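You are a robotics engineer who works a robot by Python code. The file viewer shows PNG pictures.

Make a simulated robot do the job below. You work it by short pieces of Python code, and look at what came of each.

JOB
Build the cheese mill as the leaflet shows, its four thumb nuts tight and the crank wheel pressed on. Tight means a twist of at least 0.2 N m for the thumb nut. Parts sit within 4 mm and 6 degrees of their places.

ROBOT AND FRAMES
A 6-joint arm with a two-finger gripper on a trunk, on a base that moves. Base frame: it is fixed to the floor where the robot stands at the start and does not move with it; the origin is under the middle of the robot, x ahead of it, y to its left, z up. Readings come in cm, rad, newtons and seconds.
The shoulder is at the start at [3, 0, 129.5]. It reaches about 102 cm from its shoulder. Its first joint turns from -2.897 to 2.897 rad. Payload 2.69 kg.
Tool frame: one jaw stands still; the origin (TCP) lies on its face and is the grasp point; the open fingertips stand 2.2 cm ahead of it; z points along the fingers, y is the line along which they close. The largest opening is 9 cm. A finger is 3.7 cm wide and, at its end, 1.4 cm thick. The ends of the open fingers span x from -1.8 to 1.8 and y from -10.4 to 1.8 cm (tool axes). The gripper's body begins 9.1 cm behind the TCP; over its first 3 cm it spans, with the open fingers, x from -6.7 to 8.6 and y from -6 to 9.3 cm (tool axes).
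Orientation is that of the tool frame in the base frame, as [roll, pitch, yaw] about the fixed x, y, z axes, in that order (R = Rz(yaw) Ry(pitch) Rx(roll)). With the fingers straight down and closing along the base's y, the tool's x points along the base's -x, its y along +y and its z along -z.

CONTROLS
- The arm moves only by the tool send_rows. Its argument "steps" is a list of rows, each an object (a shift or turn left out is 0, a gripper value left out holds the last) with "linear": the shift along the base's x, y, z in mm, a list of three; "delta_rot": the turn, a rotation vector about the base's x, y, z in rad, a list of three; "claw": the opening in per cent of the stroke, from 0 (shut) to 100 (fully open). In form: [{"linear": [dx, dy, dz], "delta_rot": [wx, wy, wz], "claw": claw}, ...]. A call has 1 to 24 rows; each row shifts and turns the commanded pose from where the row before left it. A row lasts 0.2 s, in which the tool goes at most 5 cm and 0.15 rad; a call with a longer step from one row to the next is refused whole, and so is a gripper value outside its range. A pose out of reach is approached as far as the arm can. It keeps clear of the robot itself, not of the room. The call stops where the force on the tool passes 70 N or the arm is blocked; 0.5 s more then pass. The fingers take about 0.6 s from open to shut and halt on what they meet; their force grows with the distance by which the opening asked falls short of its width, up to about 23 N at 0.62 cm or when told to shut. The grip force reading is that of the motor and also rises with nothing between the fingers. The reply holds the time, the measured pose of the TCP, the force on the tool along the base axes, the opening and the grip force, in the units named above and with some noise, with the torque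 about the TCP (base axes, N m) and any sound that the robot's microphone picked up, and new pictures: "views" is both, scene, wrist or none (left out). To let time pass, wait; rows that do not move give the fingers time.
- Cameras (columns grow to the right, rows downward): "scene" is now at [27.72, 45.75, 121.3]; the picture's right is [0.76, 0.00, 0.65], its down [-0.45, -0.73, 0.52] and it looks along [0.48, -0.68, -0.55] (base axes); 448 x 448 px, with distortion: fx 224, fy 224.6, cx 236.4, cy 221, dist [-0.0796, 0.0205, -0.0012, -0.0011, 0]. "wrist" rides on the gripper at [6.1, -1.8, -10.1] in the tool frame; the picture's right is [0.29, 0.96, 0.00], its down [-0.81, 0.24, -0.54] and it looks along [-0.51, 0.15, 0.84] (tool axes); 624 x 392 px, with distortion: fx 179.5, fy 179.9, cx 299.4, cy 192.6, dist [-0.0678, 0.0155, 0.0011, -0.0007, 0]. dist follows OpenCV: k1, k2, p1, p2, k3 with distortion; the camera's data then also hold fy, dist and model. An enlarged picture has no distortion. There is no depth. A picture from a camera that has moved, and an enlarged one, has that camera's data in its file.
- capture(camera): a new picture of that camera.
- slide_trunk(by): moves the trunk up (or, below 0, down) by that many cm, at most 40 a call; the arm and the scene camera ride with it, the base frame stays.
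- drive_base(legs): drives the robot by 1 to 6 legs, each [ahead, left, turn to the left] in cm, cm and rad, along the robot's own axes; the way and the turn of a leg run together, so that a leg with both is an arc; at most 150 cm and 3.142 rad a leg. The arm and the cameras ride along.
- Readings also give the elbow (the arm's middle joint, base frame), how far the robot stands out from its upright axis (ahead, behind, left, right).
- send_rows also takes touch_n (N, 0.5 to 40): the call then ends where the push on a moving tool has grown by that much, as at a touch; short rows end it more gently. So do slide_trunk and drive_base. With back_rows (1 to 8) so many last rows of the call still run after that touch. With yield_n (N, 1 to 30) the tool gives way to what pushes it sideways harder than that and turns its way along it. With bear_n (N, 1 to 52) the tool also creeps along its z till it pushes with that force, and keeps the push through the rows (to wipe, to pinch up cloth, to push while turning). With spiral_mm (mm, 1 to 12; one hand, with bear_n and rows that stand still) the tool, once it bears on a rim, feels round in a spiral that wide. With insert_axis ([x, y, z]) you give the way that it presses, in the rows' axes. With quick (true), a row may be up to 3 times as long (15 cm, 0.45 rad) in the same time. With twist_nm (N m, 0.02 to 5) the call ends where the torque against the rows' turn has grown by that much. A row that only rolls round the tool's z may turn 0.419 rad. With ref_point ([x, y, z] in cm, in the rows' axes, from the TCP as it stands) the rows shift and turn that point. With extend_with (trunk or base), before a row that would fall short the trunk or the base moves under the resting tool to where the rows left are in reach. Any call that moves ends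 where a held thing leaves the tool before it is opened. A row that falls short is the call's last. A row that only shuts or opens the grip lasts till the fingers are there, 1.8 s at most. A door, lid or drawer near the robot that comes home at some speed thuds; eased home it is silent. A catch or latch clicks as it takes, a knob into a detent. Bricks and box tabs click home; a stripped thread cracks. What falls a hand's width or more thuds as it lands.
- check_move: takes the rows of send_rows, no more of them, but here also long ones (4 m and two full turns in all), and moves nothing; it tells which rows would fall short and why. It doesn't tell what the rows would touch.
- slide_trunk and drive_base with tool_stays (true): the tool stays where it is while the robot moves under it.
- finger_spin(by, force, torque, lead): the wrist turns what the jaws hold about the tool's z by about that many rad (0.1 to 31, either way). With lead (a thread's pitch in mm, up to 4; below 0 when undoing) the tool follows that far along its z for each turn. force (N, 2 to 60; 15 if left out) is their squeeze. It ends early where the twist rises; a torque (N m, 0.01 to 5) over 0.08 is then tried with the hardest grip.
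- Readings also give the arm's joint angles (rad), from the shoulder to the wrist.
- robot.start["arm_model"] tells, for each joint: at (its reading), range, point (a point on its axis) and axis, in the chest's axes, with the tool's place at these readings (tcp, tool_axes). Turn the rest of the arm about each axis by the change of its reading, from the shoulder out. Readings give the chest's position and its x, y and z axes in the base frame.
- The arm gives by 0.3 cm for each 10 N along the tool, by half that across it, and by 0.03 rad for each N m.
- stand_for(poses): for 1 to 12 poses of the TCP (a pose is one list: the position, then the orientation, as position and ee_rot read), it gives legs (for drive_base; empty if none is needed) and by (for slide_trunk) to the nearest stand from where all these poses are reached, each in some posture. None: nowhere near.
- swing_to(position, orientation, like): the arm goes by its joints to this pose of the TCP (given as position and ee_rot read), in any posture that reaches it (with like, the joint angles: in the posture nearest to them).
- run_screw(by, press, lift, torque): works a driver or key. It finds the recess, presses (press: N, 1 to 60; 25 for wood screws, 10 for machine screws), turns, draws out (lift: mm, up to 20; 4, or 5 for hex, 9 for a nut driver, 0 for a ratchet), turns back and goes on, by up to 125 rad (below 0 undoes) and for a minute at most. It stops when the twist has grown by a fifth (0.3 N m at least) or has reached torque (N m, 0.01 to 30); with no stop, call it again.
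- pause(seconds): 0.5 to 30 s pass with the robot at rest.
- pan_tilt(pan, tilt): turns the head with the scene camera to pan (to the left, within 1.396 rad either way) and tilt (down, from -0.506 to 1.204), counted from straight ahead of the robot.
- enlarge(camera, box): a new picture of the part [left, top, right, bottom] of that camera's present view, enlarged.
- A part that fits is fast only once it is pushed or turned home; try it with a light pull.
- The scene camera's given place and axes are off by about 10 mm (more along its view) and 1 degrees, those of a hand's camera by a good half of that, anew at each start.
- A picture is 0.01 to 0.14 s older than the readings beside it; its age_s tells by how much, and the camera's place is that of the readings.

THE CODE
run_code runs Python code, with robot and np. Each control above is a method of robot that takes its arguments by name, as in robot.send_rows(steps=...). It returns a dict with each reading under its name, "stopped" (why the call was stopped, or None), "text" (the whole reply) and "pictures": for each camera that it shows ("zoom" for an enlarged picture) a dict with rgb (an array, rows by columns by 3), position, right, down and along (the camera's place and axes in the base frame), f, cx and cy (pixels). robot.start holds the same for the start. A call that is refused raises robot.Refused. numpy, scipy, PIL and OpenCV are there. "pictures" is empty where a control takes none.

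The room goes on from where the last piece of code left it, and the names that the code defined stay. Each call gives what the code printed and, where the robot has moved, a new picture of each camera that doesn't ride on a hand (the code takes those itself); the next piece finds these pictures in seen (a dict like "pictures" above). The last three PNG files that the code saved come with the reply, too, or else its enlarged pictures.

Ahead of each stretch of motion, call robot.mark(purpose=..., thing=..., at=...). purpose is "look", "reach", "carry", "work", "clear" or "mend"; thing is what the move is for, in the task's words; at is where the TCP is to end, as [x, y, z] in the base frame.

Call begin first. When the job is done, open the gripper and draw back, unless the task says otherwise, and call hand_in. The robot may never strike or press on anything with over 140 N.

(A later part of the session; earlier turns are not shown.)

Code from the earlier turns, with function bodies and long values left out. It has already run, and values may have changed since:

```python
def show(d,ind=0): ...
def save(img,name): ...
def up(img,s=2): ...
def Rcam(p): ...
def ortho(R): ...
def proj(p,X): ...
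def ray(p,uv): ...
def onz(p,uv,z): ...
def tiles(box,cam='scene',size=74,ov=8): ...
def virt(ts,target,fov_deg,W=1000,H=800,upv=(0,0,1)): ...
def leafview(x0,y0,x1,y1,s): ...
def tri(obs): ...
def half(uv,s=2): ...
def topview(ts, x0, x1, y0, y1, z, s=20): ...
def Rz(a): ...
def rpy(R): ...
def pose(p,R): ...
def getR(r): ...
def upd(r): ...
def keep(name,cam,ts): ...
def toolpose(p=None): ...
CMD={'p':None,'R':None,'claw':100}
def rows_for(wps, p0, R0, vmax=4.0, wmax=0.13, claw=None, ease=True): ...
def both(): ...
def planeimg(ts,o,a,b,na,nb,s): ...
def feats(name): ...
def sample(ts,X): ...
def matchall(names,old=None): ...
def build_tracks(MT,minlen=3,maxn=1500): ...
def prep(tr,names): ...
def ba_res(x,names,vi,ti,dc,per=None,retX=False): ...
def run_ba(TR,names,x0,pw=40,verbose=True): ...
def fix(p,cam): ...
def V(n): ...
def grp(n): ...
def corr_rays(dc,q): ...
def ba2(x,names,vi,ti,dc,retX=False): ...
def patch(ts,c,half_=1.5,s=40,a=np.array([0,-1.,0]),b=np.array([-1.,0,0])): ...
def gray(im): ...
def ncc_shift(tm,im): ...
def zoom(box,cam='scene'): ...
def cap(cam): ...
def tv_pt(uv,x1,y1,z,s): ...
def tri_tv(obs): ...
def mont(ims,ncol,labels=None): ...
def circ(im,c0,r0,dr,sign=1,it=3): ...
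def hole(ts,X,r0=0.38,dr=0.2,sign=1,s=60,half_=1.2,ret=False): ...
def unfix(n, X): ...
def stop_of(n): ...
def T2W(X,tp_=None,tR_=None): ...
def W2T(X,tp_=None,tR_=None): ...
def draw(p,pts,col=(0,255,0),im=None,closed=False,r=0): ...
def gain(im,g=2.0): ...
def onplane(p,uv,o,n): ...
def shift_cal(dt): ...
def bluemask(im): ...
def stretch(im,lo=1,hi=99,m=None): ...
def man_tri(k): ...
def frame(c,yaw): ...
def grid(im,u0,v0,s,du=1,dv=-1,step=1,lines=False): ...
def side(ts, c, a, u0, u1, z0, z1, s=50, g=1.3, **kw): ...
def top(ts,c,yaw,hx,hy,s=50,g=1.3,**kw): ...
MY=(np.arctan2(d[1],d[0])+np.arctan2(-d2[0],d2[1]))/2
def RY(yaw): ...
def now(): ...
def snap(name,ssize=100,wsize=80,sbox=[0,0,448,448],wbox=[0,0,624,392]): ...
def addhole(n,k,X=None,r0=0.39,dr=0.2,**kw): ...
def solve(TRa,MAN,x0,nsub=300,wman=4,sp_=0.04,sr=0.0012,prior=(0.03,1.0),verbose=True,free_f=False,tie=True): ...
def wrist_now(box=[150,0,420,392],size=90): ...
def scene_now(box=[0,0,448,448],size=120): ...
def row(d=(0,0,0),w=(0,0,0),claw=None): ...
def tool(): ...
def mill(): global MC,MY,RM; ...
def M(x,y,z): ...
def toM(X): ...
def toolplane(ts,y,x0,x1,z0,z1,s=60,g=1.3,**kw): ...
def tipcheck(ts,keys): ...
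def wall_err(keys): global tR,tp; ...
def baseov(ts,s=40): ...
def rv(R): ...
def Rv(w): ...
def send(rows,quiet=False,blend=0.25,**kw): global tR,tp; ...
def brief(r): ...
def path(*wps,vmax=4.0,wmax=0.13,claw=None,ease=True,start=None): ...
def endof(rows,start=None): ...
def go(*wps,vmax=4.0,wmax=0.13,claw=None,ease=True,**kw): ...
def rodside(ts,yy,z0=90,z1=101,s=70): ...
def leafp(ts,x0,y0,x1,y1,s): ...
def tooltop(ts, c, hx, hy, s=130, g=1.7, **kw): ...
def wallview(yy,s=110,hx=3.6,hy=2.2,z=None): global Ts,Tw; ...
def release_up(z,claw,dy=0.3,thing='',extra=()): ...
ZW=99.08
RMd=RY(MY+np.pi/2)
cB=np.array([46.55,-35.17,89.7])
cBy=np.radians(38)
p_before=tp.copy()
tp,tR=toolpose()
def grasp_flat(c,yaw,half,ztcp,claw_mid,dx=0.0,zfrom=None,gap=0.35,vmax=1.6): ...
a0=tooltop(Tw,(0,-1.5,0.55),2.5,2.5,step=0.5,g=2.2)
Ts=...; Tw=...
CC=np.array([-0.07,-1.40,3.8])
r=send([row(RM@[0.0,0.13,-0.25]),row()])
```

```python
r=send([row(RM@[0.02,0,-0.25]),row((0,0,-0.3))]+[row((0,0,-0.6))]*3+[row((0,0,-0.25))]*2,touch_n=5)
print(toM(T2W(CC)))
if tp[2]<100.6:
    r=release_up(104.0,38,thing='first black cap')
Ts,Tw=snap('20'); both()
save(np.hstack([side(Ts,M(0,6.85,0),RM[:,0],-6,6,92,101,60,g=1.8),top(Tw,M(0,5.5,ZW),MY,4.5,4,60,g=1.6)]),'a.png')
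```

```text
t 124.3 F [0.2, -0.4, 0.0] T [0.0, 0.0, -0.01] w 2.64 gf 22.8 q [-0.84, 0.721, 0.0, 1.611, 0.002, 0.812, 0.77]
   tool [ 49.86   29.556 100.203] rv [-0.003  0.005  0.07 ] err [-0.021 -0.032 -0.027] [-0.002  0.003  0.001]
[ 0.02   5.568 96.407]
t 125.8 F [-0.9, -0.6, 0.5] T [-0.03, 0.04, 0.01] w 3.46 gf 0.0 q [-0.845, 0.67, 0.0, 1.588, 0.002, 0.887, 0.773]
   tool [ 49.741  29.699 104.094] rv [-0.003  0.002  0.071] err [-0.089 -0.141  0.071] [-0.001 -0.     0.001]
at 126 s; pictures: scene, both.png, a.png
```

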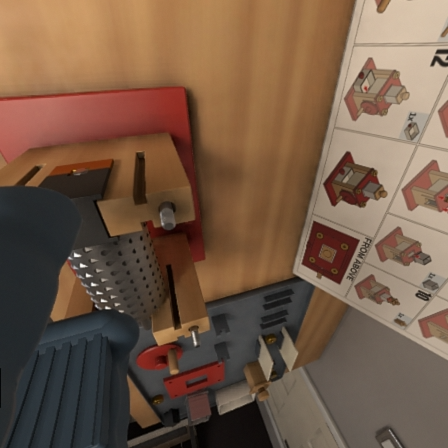

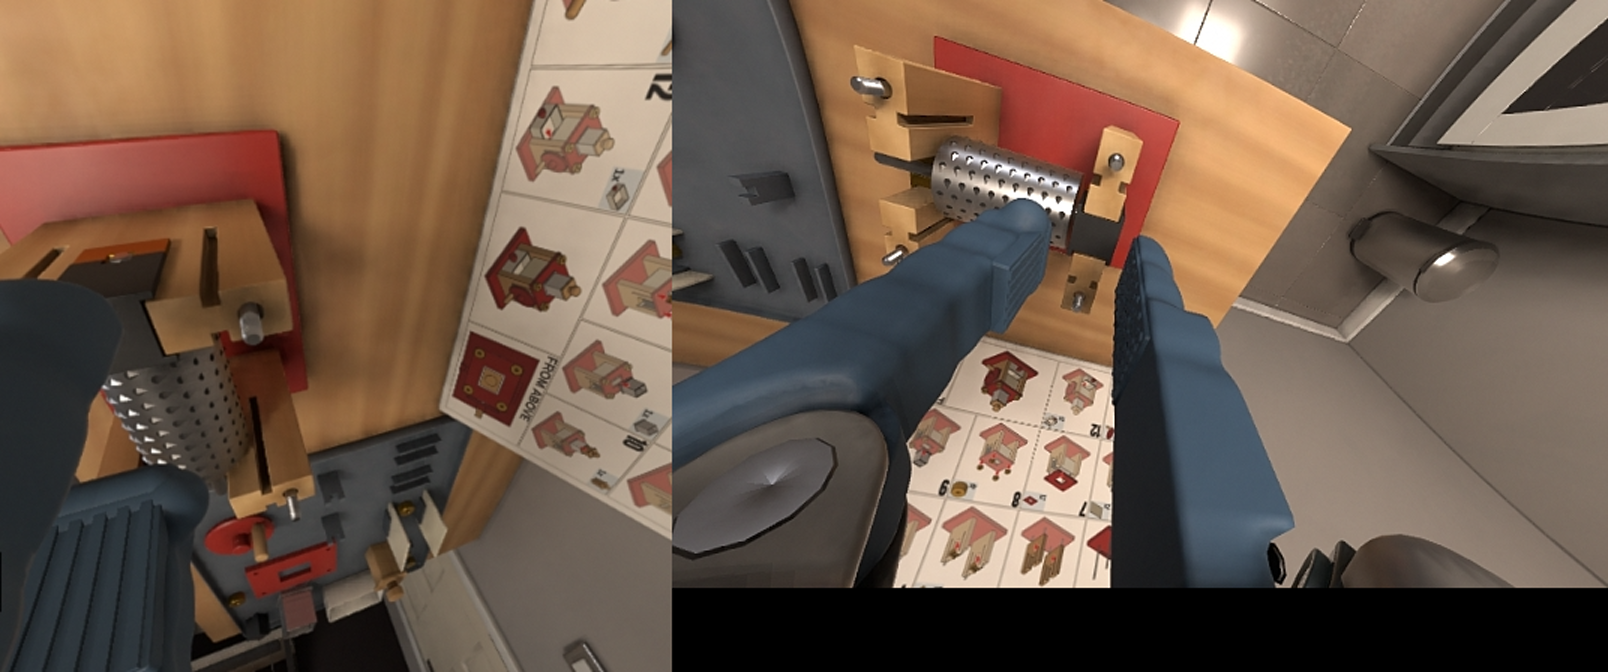

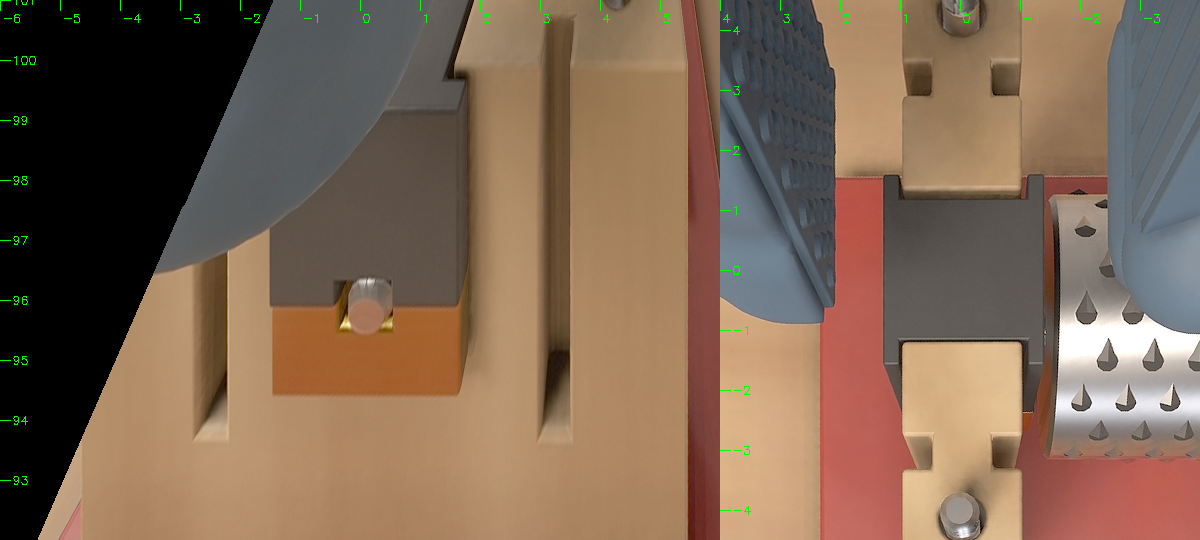

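```python
cA=np.array([47.7,-42.7,89.7]); cAy=np.radians(40.5)
g=cA+Rz(cAy)@[0,1.75,0]
robot.mark(purpose='reach',thing='second black cap',at=[g[0],g[1],90.35])
r=go((M(-0.5,-9,105),RY(0.2)),((g[0],g[1]+4,99.5),RY(cAy)),((g[0],g[1],97.5),None),((g[0],g[1],95.3),None),vmax=4.4,claw=38)
Ts,Tw=snap('21')
save(np.hstack([top(Tw,cA,cAy,3.5,5,80,g=2.2),top(Ts,cA,cAy,3.5,5,80,g=2.2)]),'a.png')
```

```text
t 130.5 F [-0.1, -0.2, 0.6] T [0.0, 0.02, 0.0] w 3.46 gf 0.2 q [0.621, 0.569, 0.0, 2.129, -0.009, 0.44, -1.312]
   tool [ 46.614 -41.315  95.385] rv [-0.002  0.001  0.701] err [0.038 0.041 0.064] [-0.002  0.    -0.004]
at 130 s; pictures: scene, a.png
```

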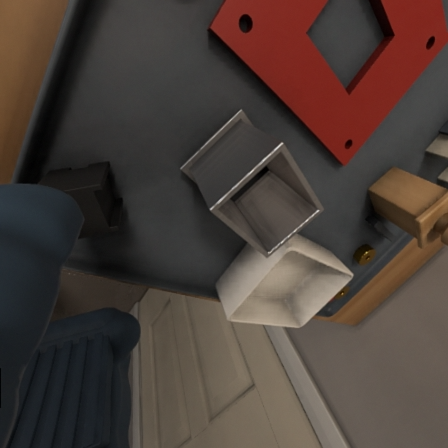

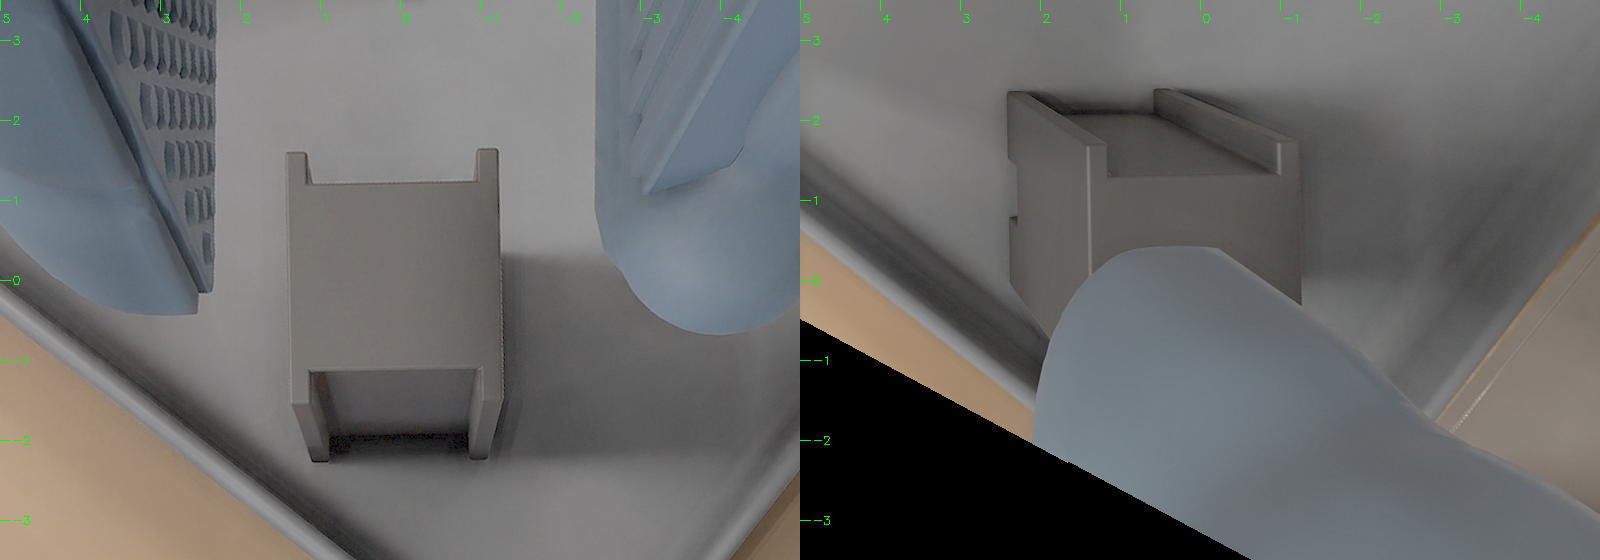

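```python
r=grasp_flat(cA+Rz(cAy)@[0.1,0.08,0],cAy+np.radians(1.1),1.32,90.38,31)
if 2.4<r['grip_width']<2.8:
    robot.mark(purpose='carry',thing='second black cap',at=M(0,-4.1,100.7).tolist())
    r=go((CMD['p']+[0,0,3],None),(CMD['p']+[0,1,7.5],None),(M(-0.5,-14,105.5),RY(MY)),(M(0,-5,105.8),None),(M(0,-4.12,105),None),vmax=4.0,quiet=True)
    r=go((M(0,-4.12,103.45),None),vmax=0.6)
    Tw=wrist_now([200,80,380,260]); Ts=scene_now([0,150,230,340],size=100)
    save(np.hstack([tooltop(Tw,(0,-1.5,0.68),2.5,2.5,step=0.5,g=2.2),tooltop(Ts,(0,-1.5,0.68),2.5,2.5,step=0.5,g=2.2)]),'a.png')
    wallview(-5.5); print(toM(T2W(CC)))
```

```text
t 132.9 F [-1.0, -0.3, 1.4] T [-0.01, -0.02, 0.01] w 2.58 gf 22.4 q [0.628, 0.688, 0.0, 2.112, 0.017, 0.346, -1.367]
   >> mean force: [-0.31, -0.15, 0.28]
   tool [ 46.715 -41.671  90.364] rv [ 0.006 -0.006  0.721] err [-0.045 -0.125 -0.012] [ 0.006 -0.002 -0.004]
t 139.0 F [0.7, 0.2, -0.5] T [-0.01, 0.0, -0.02] w 2.58 gf 22.7 q [-0.691, 0.539, 0.0, 1.852, 0.0, 0.752, 0.625]
   tool [ 50.76   18.572 103.45 ] rv [-0.002  0.002  0.068] err [0.086 0.066 0.   ] [-0.001  0.001 -0.   ]
[ 0.181 -5.448 99.653]
at 139 s; pictures: scene, a.png, b.png
```

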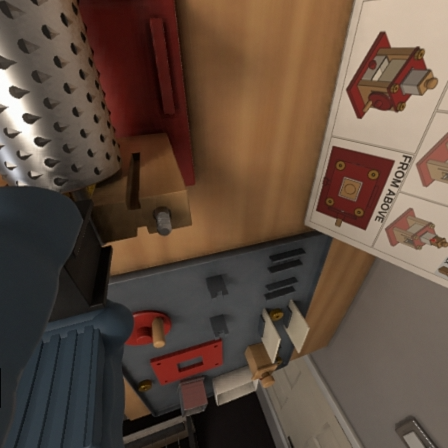

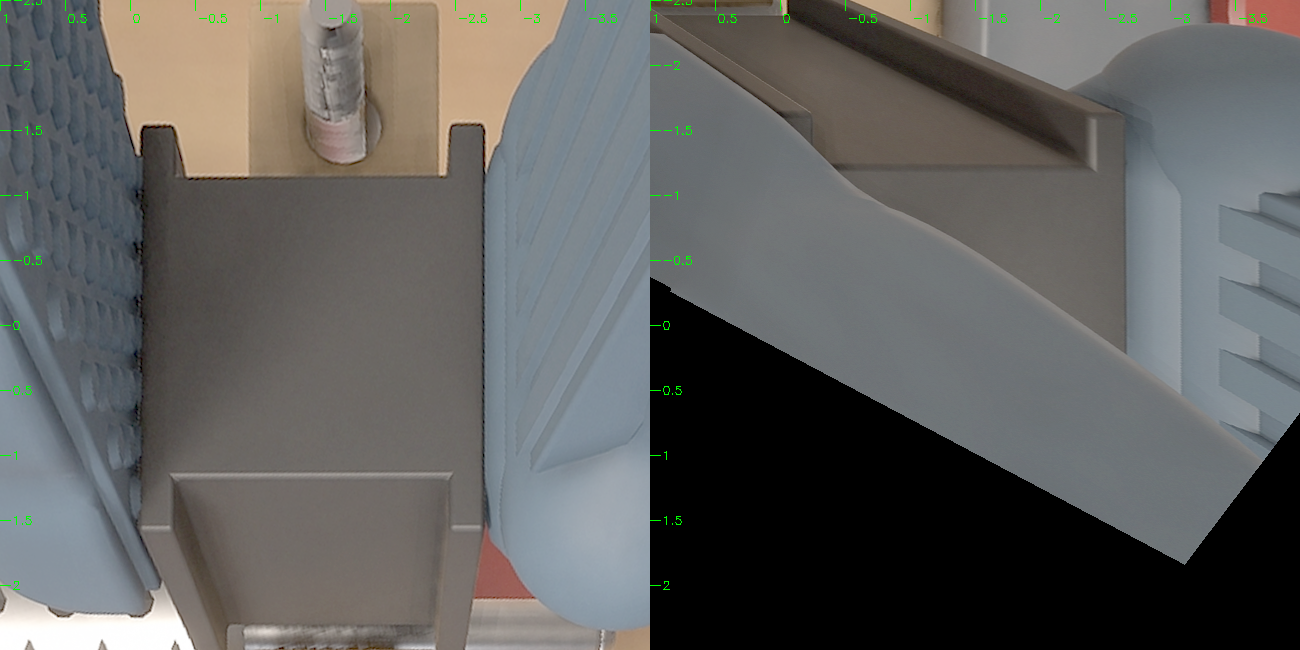

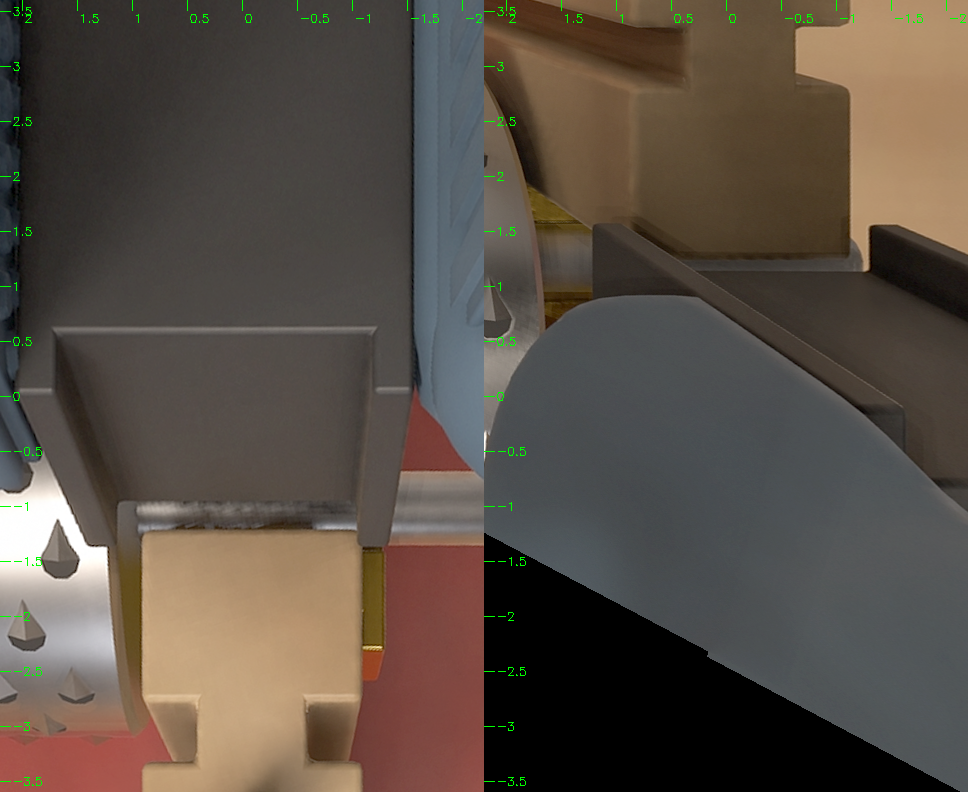

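```python
r=send([row(RM@[-0.04,-0.09,-0.25]),row()])
print(toM(T2W(CC))); wallview(-5.5)
```

```text
t 139.5 F [-0.4, -1.0, -0.5] T [0.0, 0.04, -0.03] w 2.58 gf 22.7 q [-0.689, 0.541, 0.0, 1.857, 0.0, 0.744, 0.621]
   tool [ 50.699  18.429 103.223] rv [-0.004  0.001  0.069] err [0.045 0.012 0.017] [-0.003  0.     0.001]
[ 0.116 -5.595 99.429]
at 140 s; pictures: scene, b.png
```

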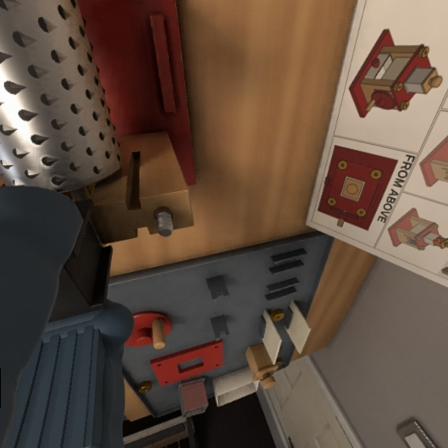

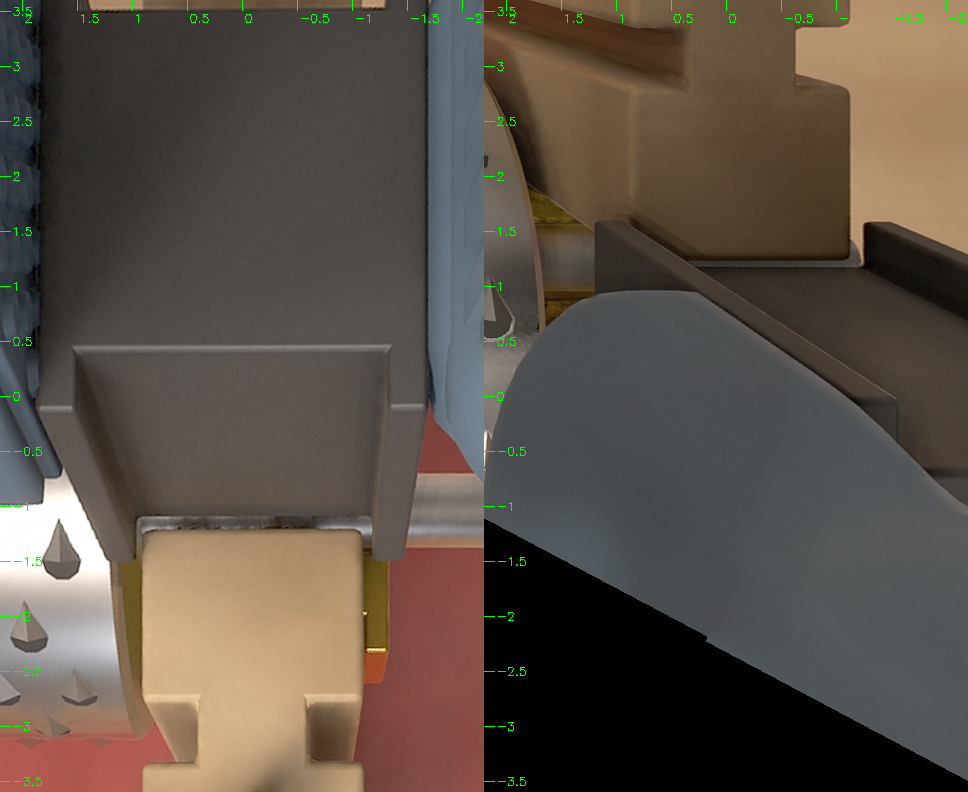

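```python
r=send([row(RM@[-0.02,0.01,-0.25]),row((0,0,-0.3))]+[row((0,0,-0.5))]*3+[row((0,0,-0.25))]*2,touch_n=5)
print(toM(T2W(CC)))
if tp[2]<101.0:
    r=release_up(104.0,36,thing='second black cap')
    Ts,Tw=snap('22')
    save(np.hstack([top(Ts,M(0,-5.5,ZW),MY,4.5,4,60,g=1.8),top(Tw,M(0,-5.5,ZW),MY,4.5,4,60,g=1.6)]),'a.png')
else: both()
```

```text
t 141.4 F [0.0, 0.7, 0.7] T [-0.03, -0.02, 0.01] w 2.58 gf 22.8 q [-0.689, 0.581, 0.0, 1.871, 0.0, 0.691, 0.623]
   tool [ 50.487  18.455 100.827] rv [-0.001  0.002  0.068] err [-0.11   0.022  0.129] [0. 0. 0.]
[-0.095 -5.543 97.029]
t 142.7 F [0.5, 0.2, 0.1] T [-0.03, -0.03, 0.01] w 3.22 gf 0.1 q [-0.695, 0.532, 0.0, 1.85, 0.0, 0.763, 0.628]
   tool [ 50.445  18.72  103.942] rv [-0.004  0.003  0.066] err [-0.099 -0.01  -0.044] [-0.002  0.002 -0.001]
at 143 s; pictures: scene, a.png
```

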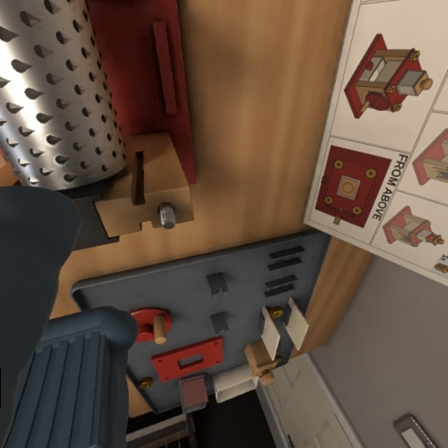

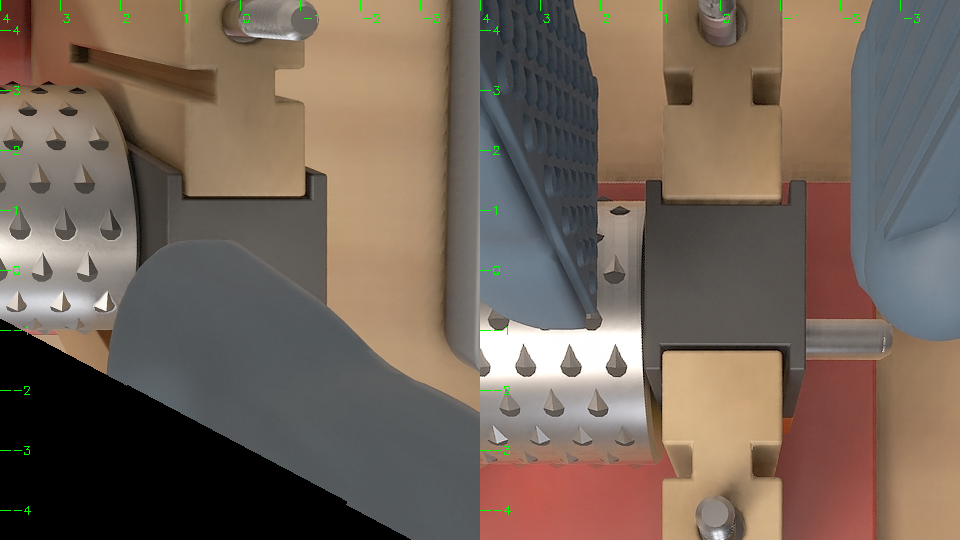

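```python
p1=np.array([70.8,-19.45,92.85]); p1y=np.radians(2.4)
g=p1+Rz(p1y)@[-0.6,0,0]
robot.mark(purpose='reach',thing='first panel',at=[g[0],g[1],92.7])
r=go((M(1,-9,105),RY(0.35)),((g[0]-1,g[1]+1,101),RY(p1y+np.pi/2)),((g[0],g[1],99),None),((g[0],g[1],96.5),None),vmax=4.0,wmax=0.14,claw=17)
Ts,Tw=snap('23'); both()
save(np.vstack([top(Tw,p1,p1y,2,7,90,g=1.3),top(Ts,p1,p1y,2,7,90,g=1.3)]),'a.png')
```

```text
t 146.6 F [-0.3, 0.3, -0.1] T [-0.02, 0.02, 0.0] w 1.51 gf 0.1 q [0.07, 0.794, 0.0, 1.593, -0.003, 0.752, -1.677]
   tool [ 70.518 -19.219  96.439] rv [0.002 0.001 1.611] err [ 0.238  0.192 -0.046] [ 0.001  0.001 -0.001]
at 147 s; pictures: scene, both.png, a.png
```

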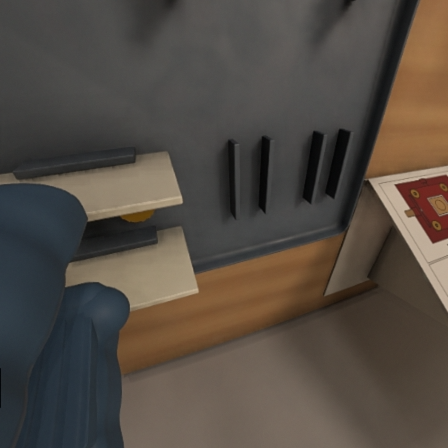

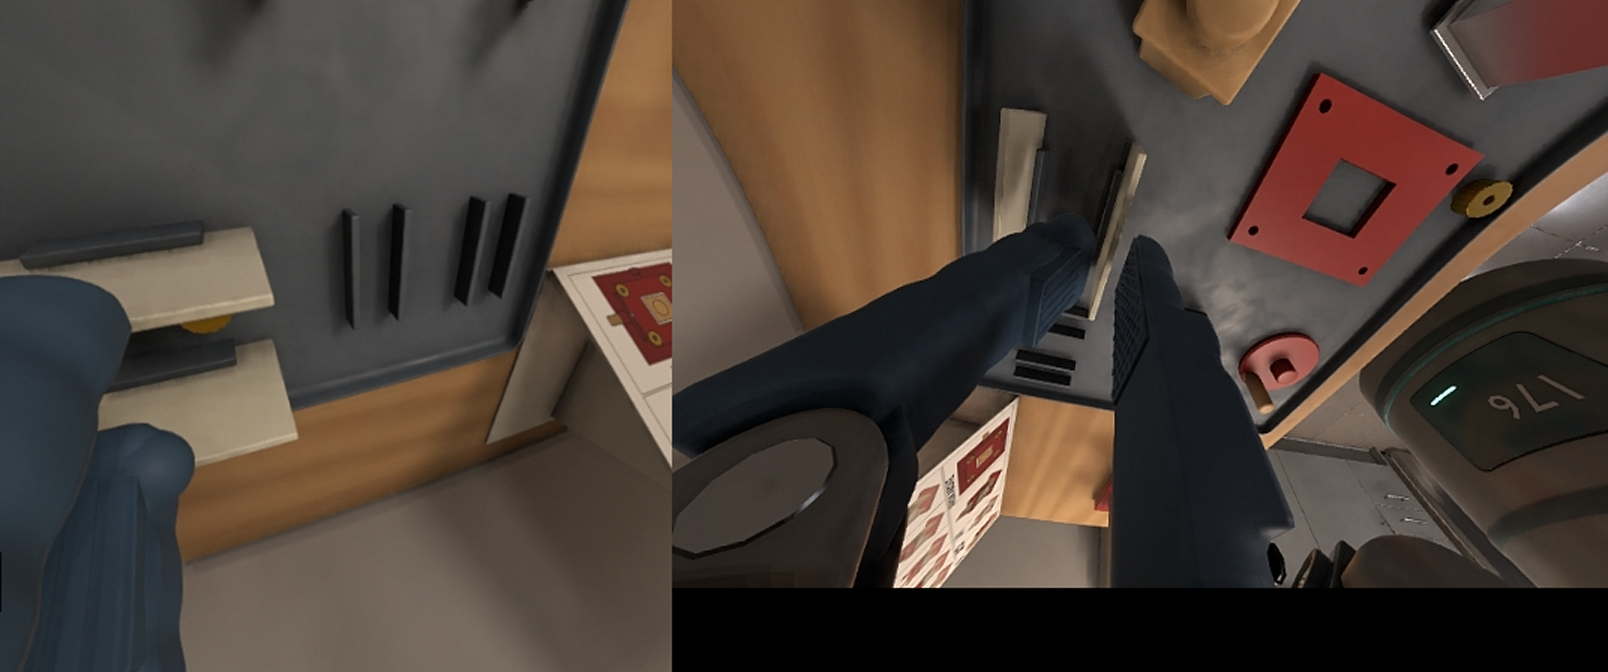

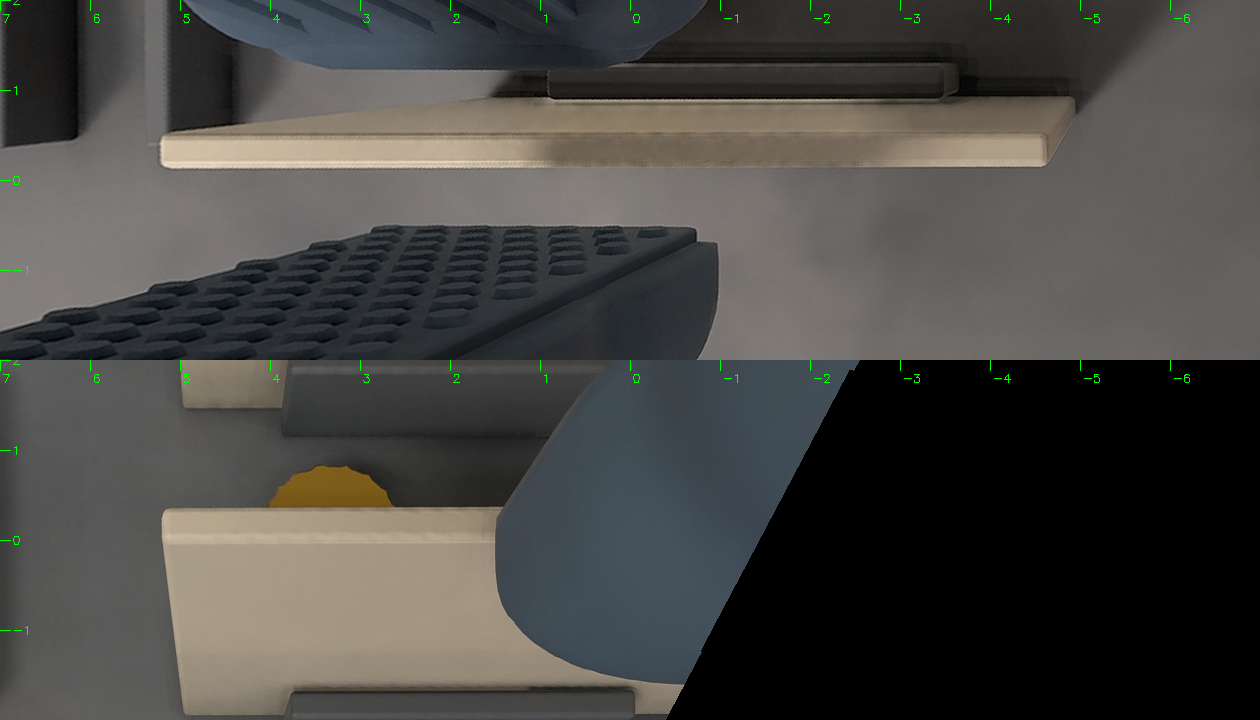

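```python
r=grasp_flat(p1+Rz(p1y)@[0.33,0.29,0],p1y+np.pi/2,0.19,92.7,7,vmax=1.3)
Tw=wrist_now([200,0,400,300]); Ts=scene_now(); both()
save(np.hstack([tooltop(Tw,(0,-0.3,-0.15),6,1.5,80,g=1.3),tooltop(Ts,(0,-0.3,-0.15),6,1.5,80,g=1.3),toolplane(Ts,-0.08,-6,2,-2,10,80)]),'a.png')
```

```text
t 149.2 F [-1.6, 0.2, 0.9] T [-0.01, 0.15, 0.07] w 0.41 gf 20.4 q [0.065, 0.867, 0.0, 1.573, -0.003, 0.703, -1.677]
   >> mean force: [-1.28, -0.07, 0.15]
   tool [ 70.787 -19.019  92.645] rv [0.005 0.004 1.615] err [-0.023  0.105 -0.041] [0.    0.004 0.002]
at 149 s; pictures: scene, both.png, a.png
```

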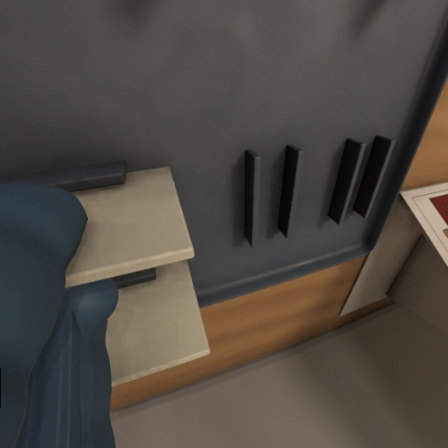

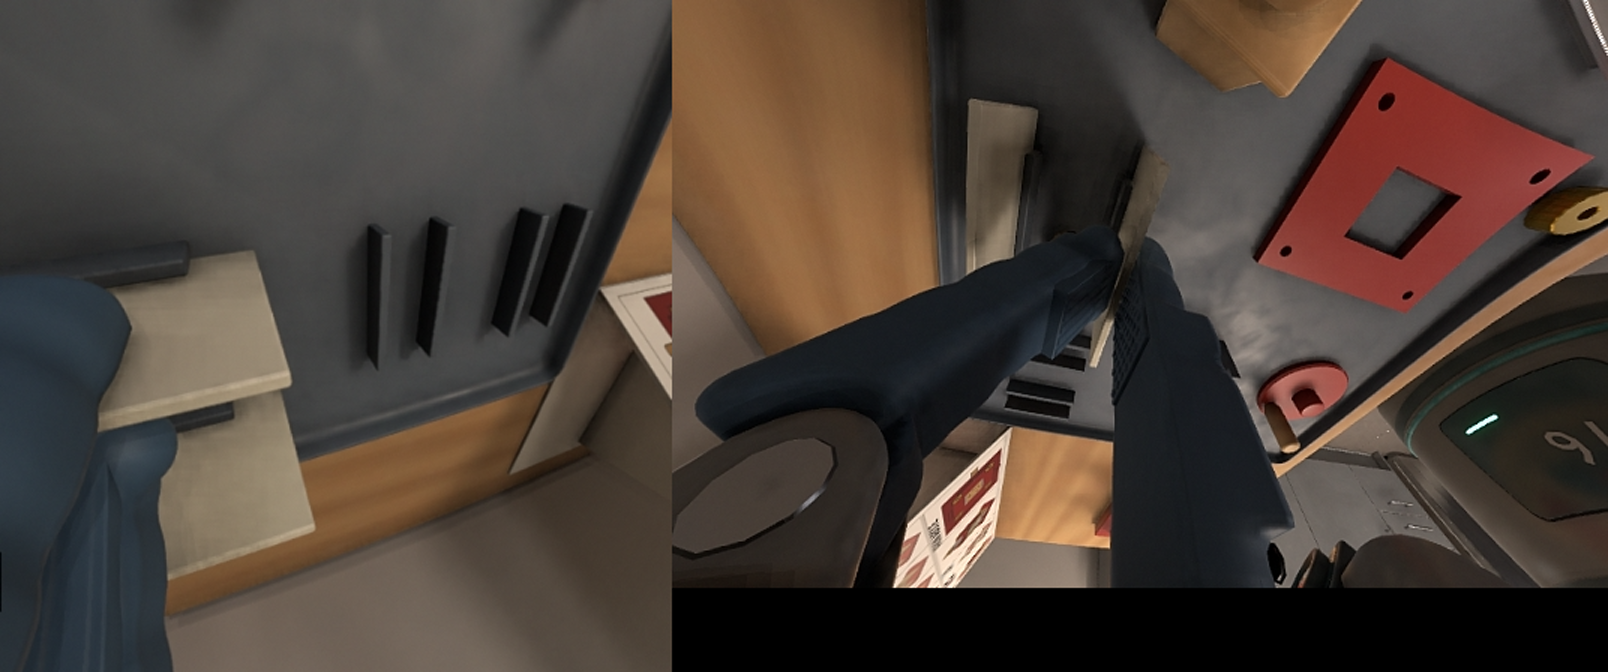

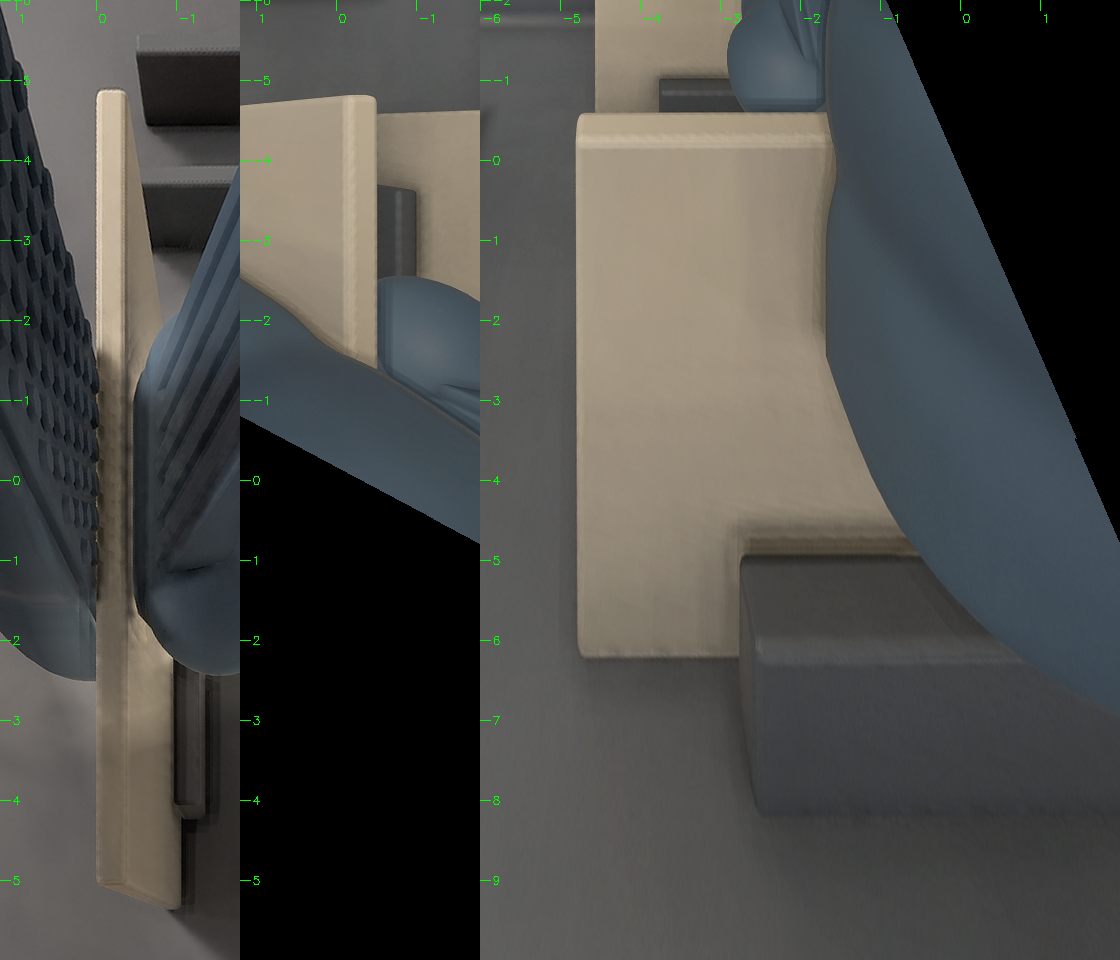

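```python
robot.mark(purpose='carry',thing='first panel',at=M(-3.32,0.12,99.6).tolist())
r=go((CMD['p']+[0,0,3],None),(CMD['p']+[-2,1,8],None),(M(0,-19,108),RMd),(M(-3.3,-1.5,108.6),None),(M(-3.32,0.12,107.5),None),vmax=4.0,quiet=True)
r=go((M(-3.32,0.12,105.7),None),vmax=0.6)
def panelview(xx,z=None,s=130):
    global Tw,Ts
    Tw=wrist_now([230,40,380,280],size=70); Ts=scene_now([60,100,300,320],size=90)
    zz=ZW if z is None else z
    save(np.hstack([top(Ts,M(xx,5,zz),MY,2,2,s,g=1.4,step=0.5),top(Tw,M(xx,5,zz),MY,2,2,s,g=1.4,step=0.5),top(Tw,M(xx,-5,zz),MY,2,2,s,g=1.4,step=0.5)]),'b.png')
panelview(-3.1)
save(np.hstack([tooltop(Tw,(0,-0.3,-0.22),6,1.5,80,g=1.3),tooltop(Tw,(0,-0.3,6.2),6,1.5,80,g=1.3),toolplane(Ts,-0.08,-6,2,-2,10,80)]),'a.png')
print(toM(T2W([(-4.8,-0.22,6.2),(5.05,-0.22,6.2)])))
```

```text
t 154.8 F [-0.1, 0.8, -0.7] T [0.0, 0.01, 0.01] w 0.41 gf 20.3 q [-0.789, 0.503, 0.0, 1.847, 0.003, 0.794, -0.85]
   tool [ 47.003  22.439 105.677] rv [0.004 0.005 1.637] err [-0.032 -0.038 -0.017] [-0.001  0.004 -0.001]
[[-3.173  4.869 99.473]
 [-3.192 -4.981 99.479]]
at 155 s; pictures: scene, b.png, a.png
```

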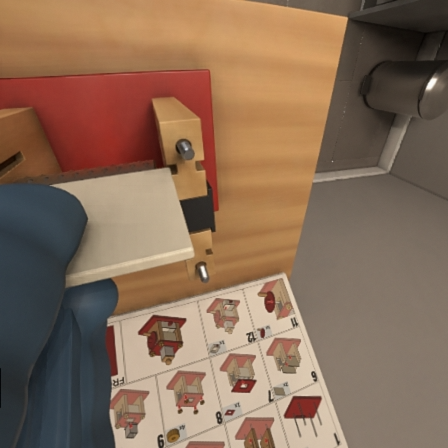

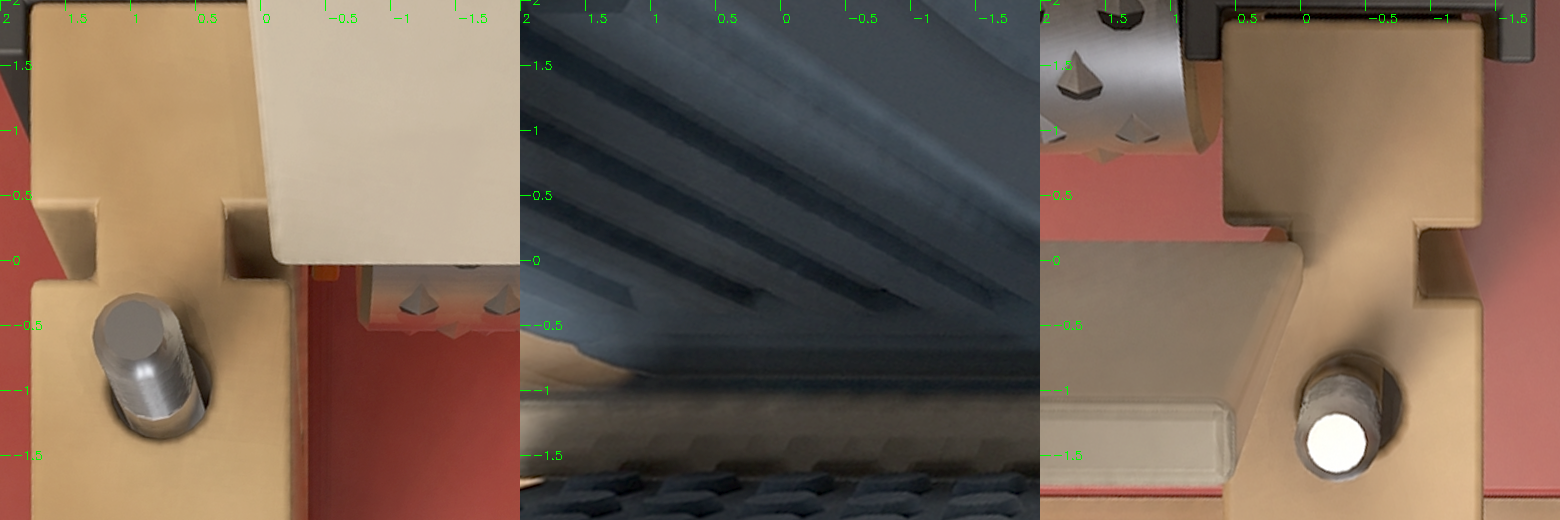

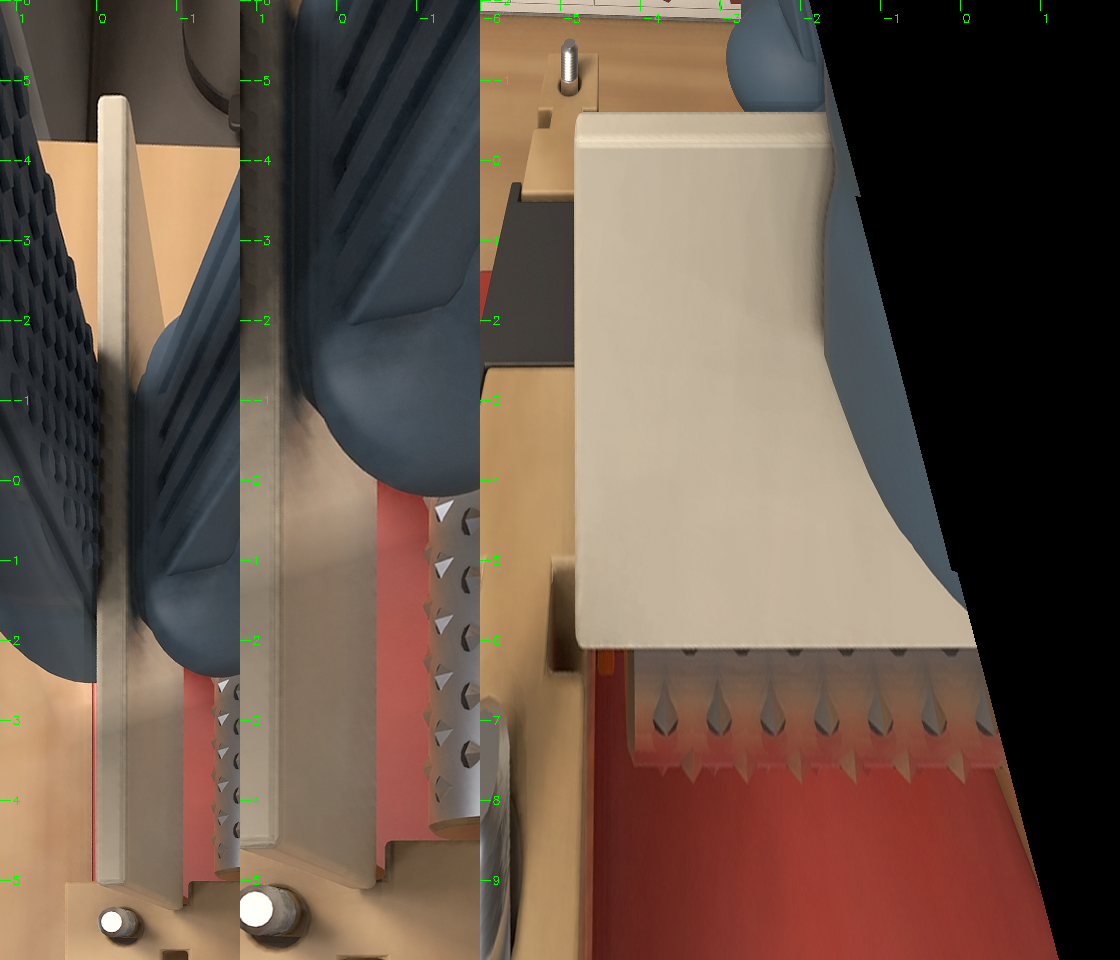

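```python
PC=np.array([0.14,-0.3,6.2]); print(toM(T2W(PC)))
r=send([row(RM@[0.08,0.21,-0.22],(-0.001,-0.002,0)),row()])
print(toM(T2W(PC)))
def panelview(xx,z=None,s=170):
    global Tw,Ts
    Tw=wrist_now([260,60,380,160],size=70); Ts=scene_now([110,110,250,250],size=80)
    zz=ZW if z is None else z
    save(np.hstack([top(Ts,M(xx,5,zz),MY,1.6,1.6,s,g=1.3,step=0.5),top(Tw,M(xx,-5,zz),MY,1.6,1.6,s,g=1.3,step=0.5)]),'b.png')
    print('cams',toM(Ts[0]['position'])-[xx,5,zz],toM(Tw[0]['position'])-[xx,-5,zz])
panelview(-3.1)
```

```text
[-3.102 -0.072 99.476]
t 155.4 F [0.5, 1.0, -0.8] T [-0.01, 0.0, -0.02] w 0.41 gf 20.6 q [-0.794, 0.508, 0.0, 1.845, -0.005, 0.785, -0.84]
   tool [ 47.178  22.725 105.33 ] rv [-0.004 -0.004  1.638] err [ 0.058  0.025 -0.108] [ 0.001 -0.004  0.   ]
[-2.843  0.205 99.132]
cams [-4.241 -0.236 11.303] [ 1.821 -0.399 15.825]
at 155 s; pictures: scene, b.png
```

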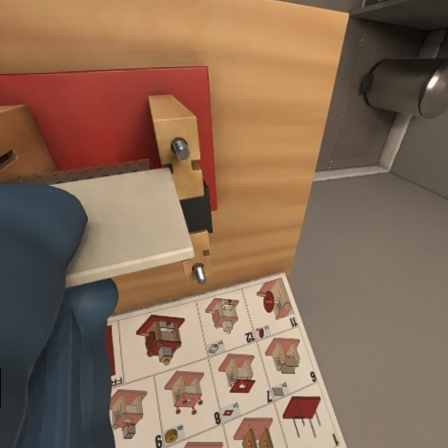

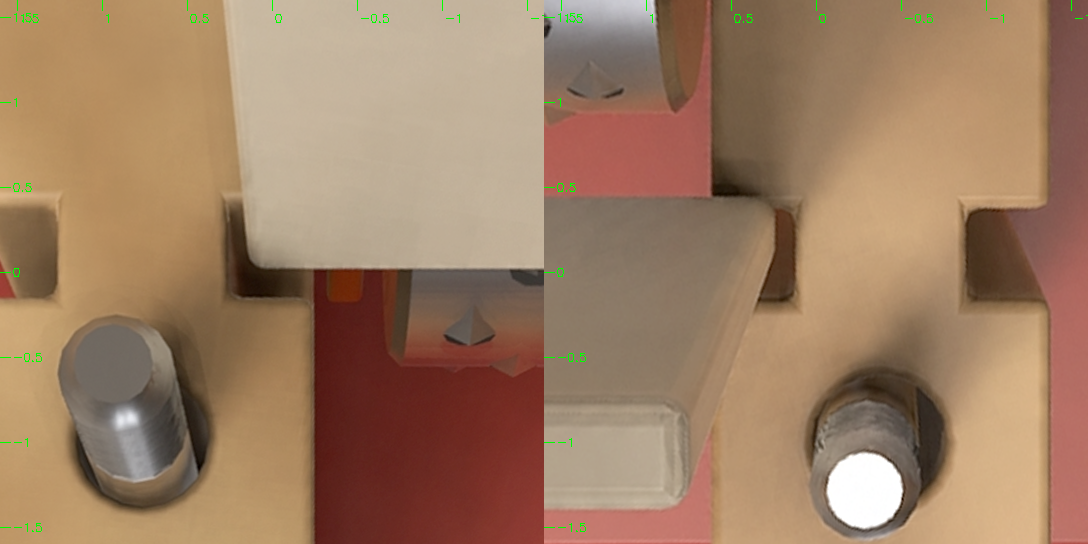

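```python
r=send([row(RM@[-0.08,0.0,0.0]),row()])
print(toM(T2W(PC))); panelview(-3.1)
```

```text
t 155.8 F [0.0, 0.5, -0.5] T [0.01, 0.01, -0.01] w 0.41 gf 20.9 q [-0.796, 0.506, 0.0, 1.847, -0.005, 0.785, -0.838]
   tool [ 47.004  22.673 105.466] rv [-0.002 -0.003  1.637] err [-0.027 -0.016  0.021] [ 0.001 -0.002 -0.001]
[-3.027  0.168 99.267]
cams [-4.341 -0.239 11.354] [ 1.647 -0.448 15.956]
at 156 s; pictures: scene, b.png
```

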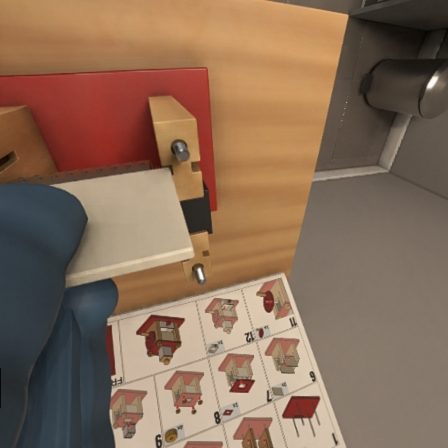

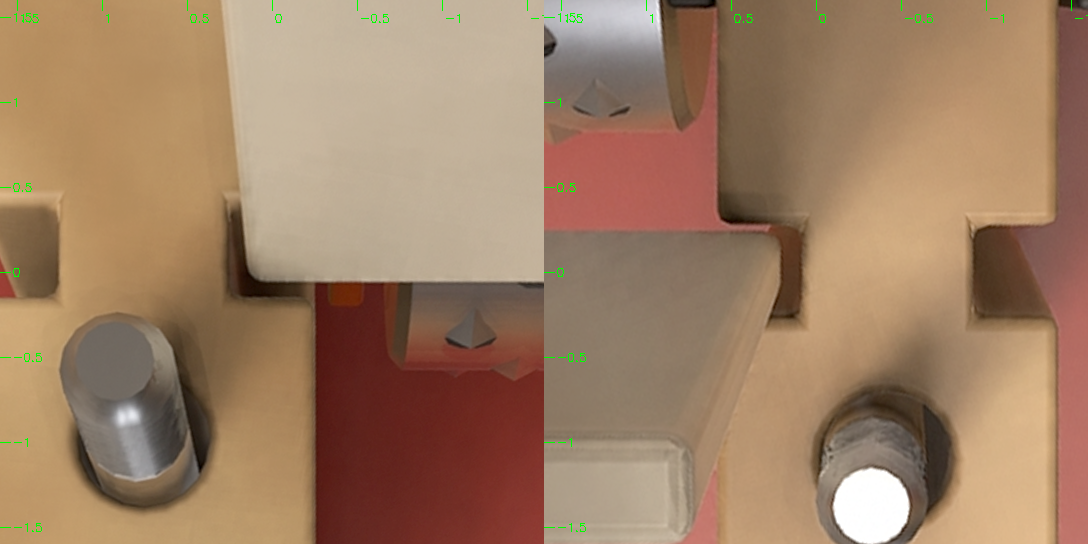

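```python
r=send([row((0,0,-0.25)),row((0,0,-0.3))]+[row((0,0,-0.8))]*6+[row((0,0,-0.2))]*2,touch_n=4)
print(toM(T2W(PC)))
if tp[2]<100.5:
    r=release_up(103.8,13,dy=0.2,thing='first panel')
Ts,Tw=snap('24'); both()
save(np.vstack([top(Ts,M(-3.1,0,ZW),MY,2.5,7,80,g=1.3),top(Tw,M(-3.1,0,ZW),MY,2.5,7,80,g=1.3)]),'a.png')
```

```text
t 158.9 F [1.3, 0.5, 0.8] T [0.03, 0.0, -0.03] w 0.41 gf 20.4 q [-0.796, 0.599, 0.0, 1.876, -0.007, 0.66, -0.836]
   tool [46.97  22.66  99.725] rv [-0.003 -0.003  1.638] err [-0.046 -0.022  0.022] [ 0.001 -0.002  0.   ]
[-3.06   0.156 93.526]
t 160.6 F [0.9, -0.6, 0.9] T [-0.03, 0.0, 0.02] w 1.2 gf 0.0 q [-0.799, 0.529, 0.0, 1.862, -0.005, 0.747, -0.834]
   tool [ 46.84   22.565 103.836] rv [-0.002 -0.003  1.636] err [ 0.018 -0.077  0.027] [ 0.001 -0.001 -0.001]
at 161 s; pictures: scene, both.png, a.png
```

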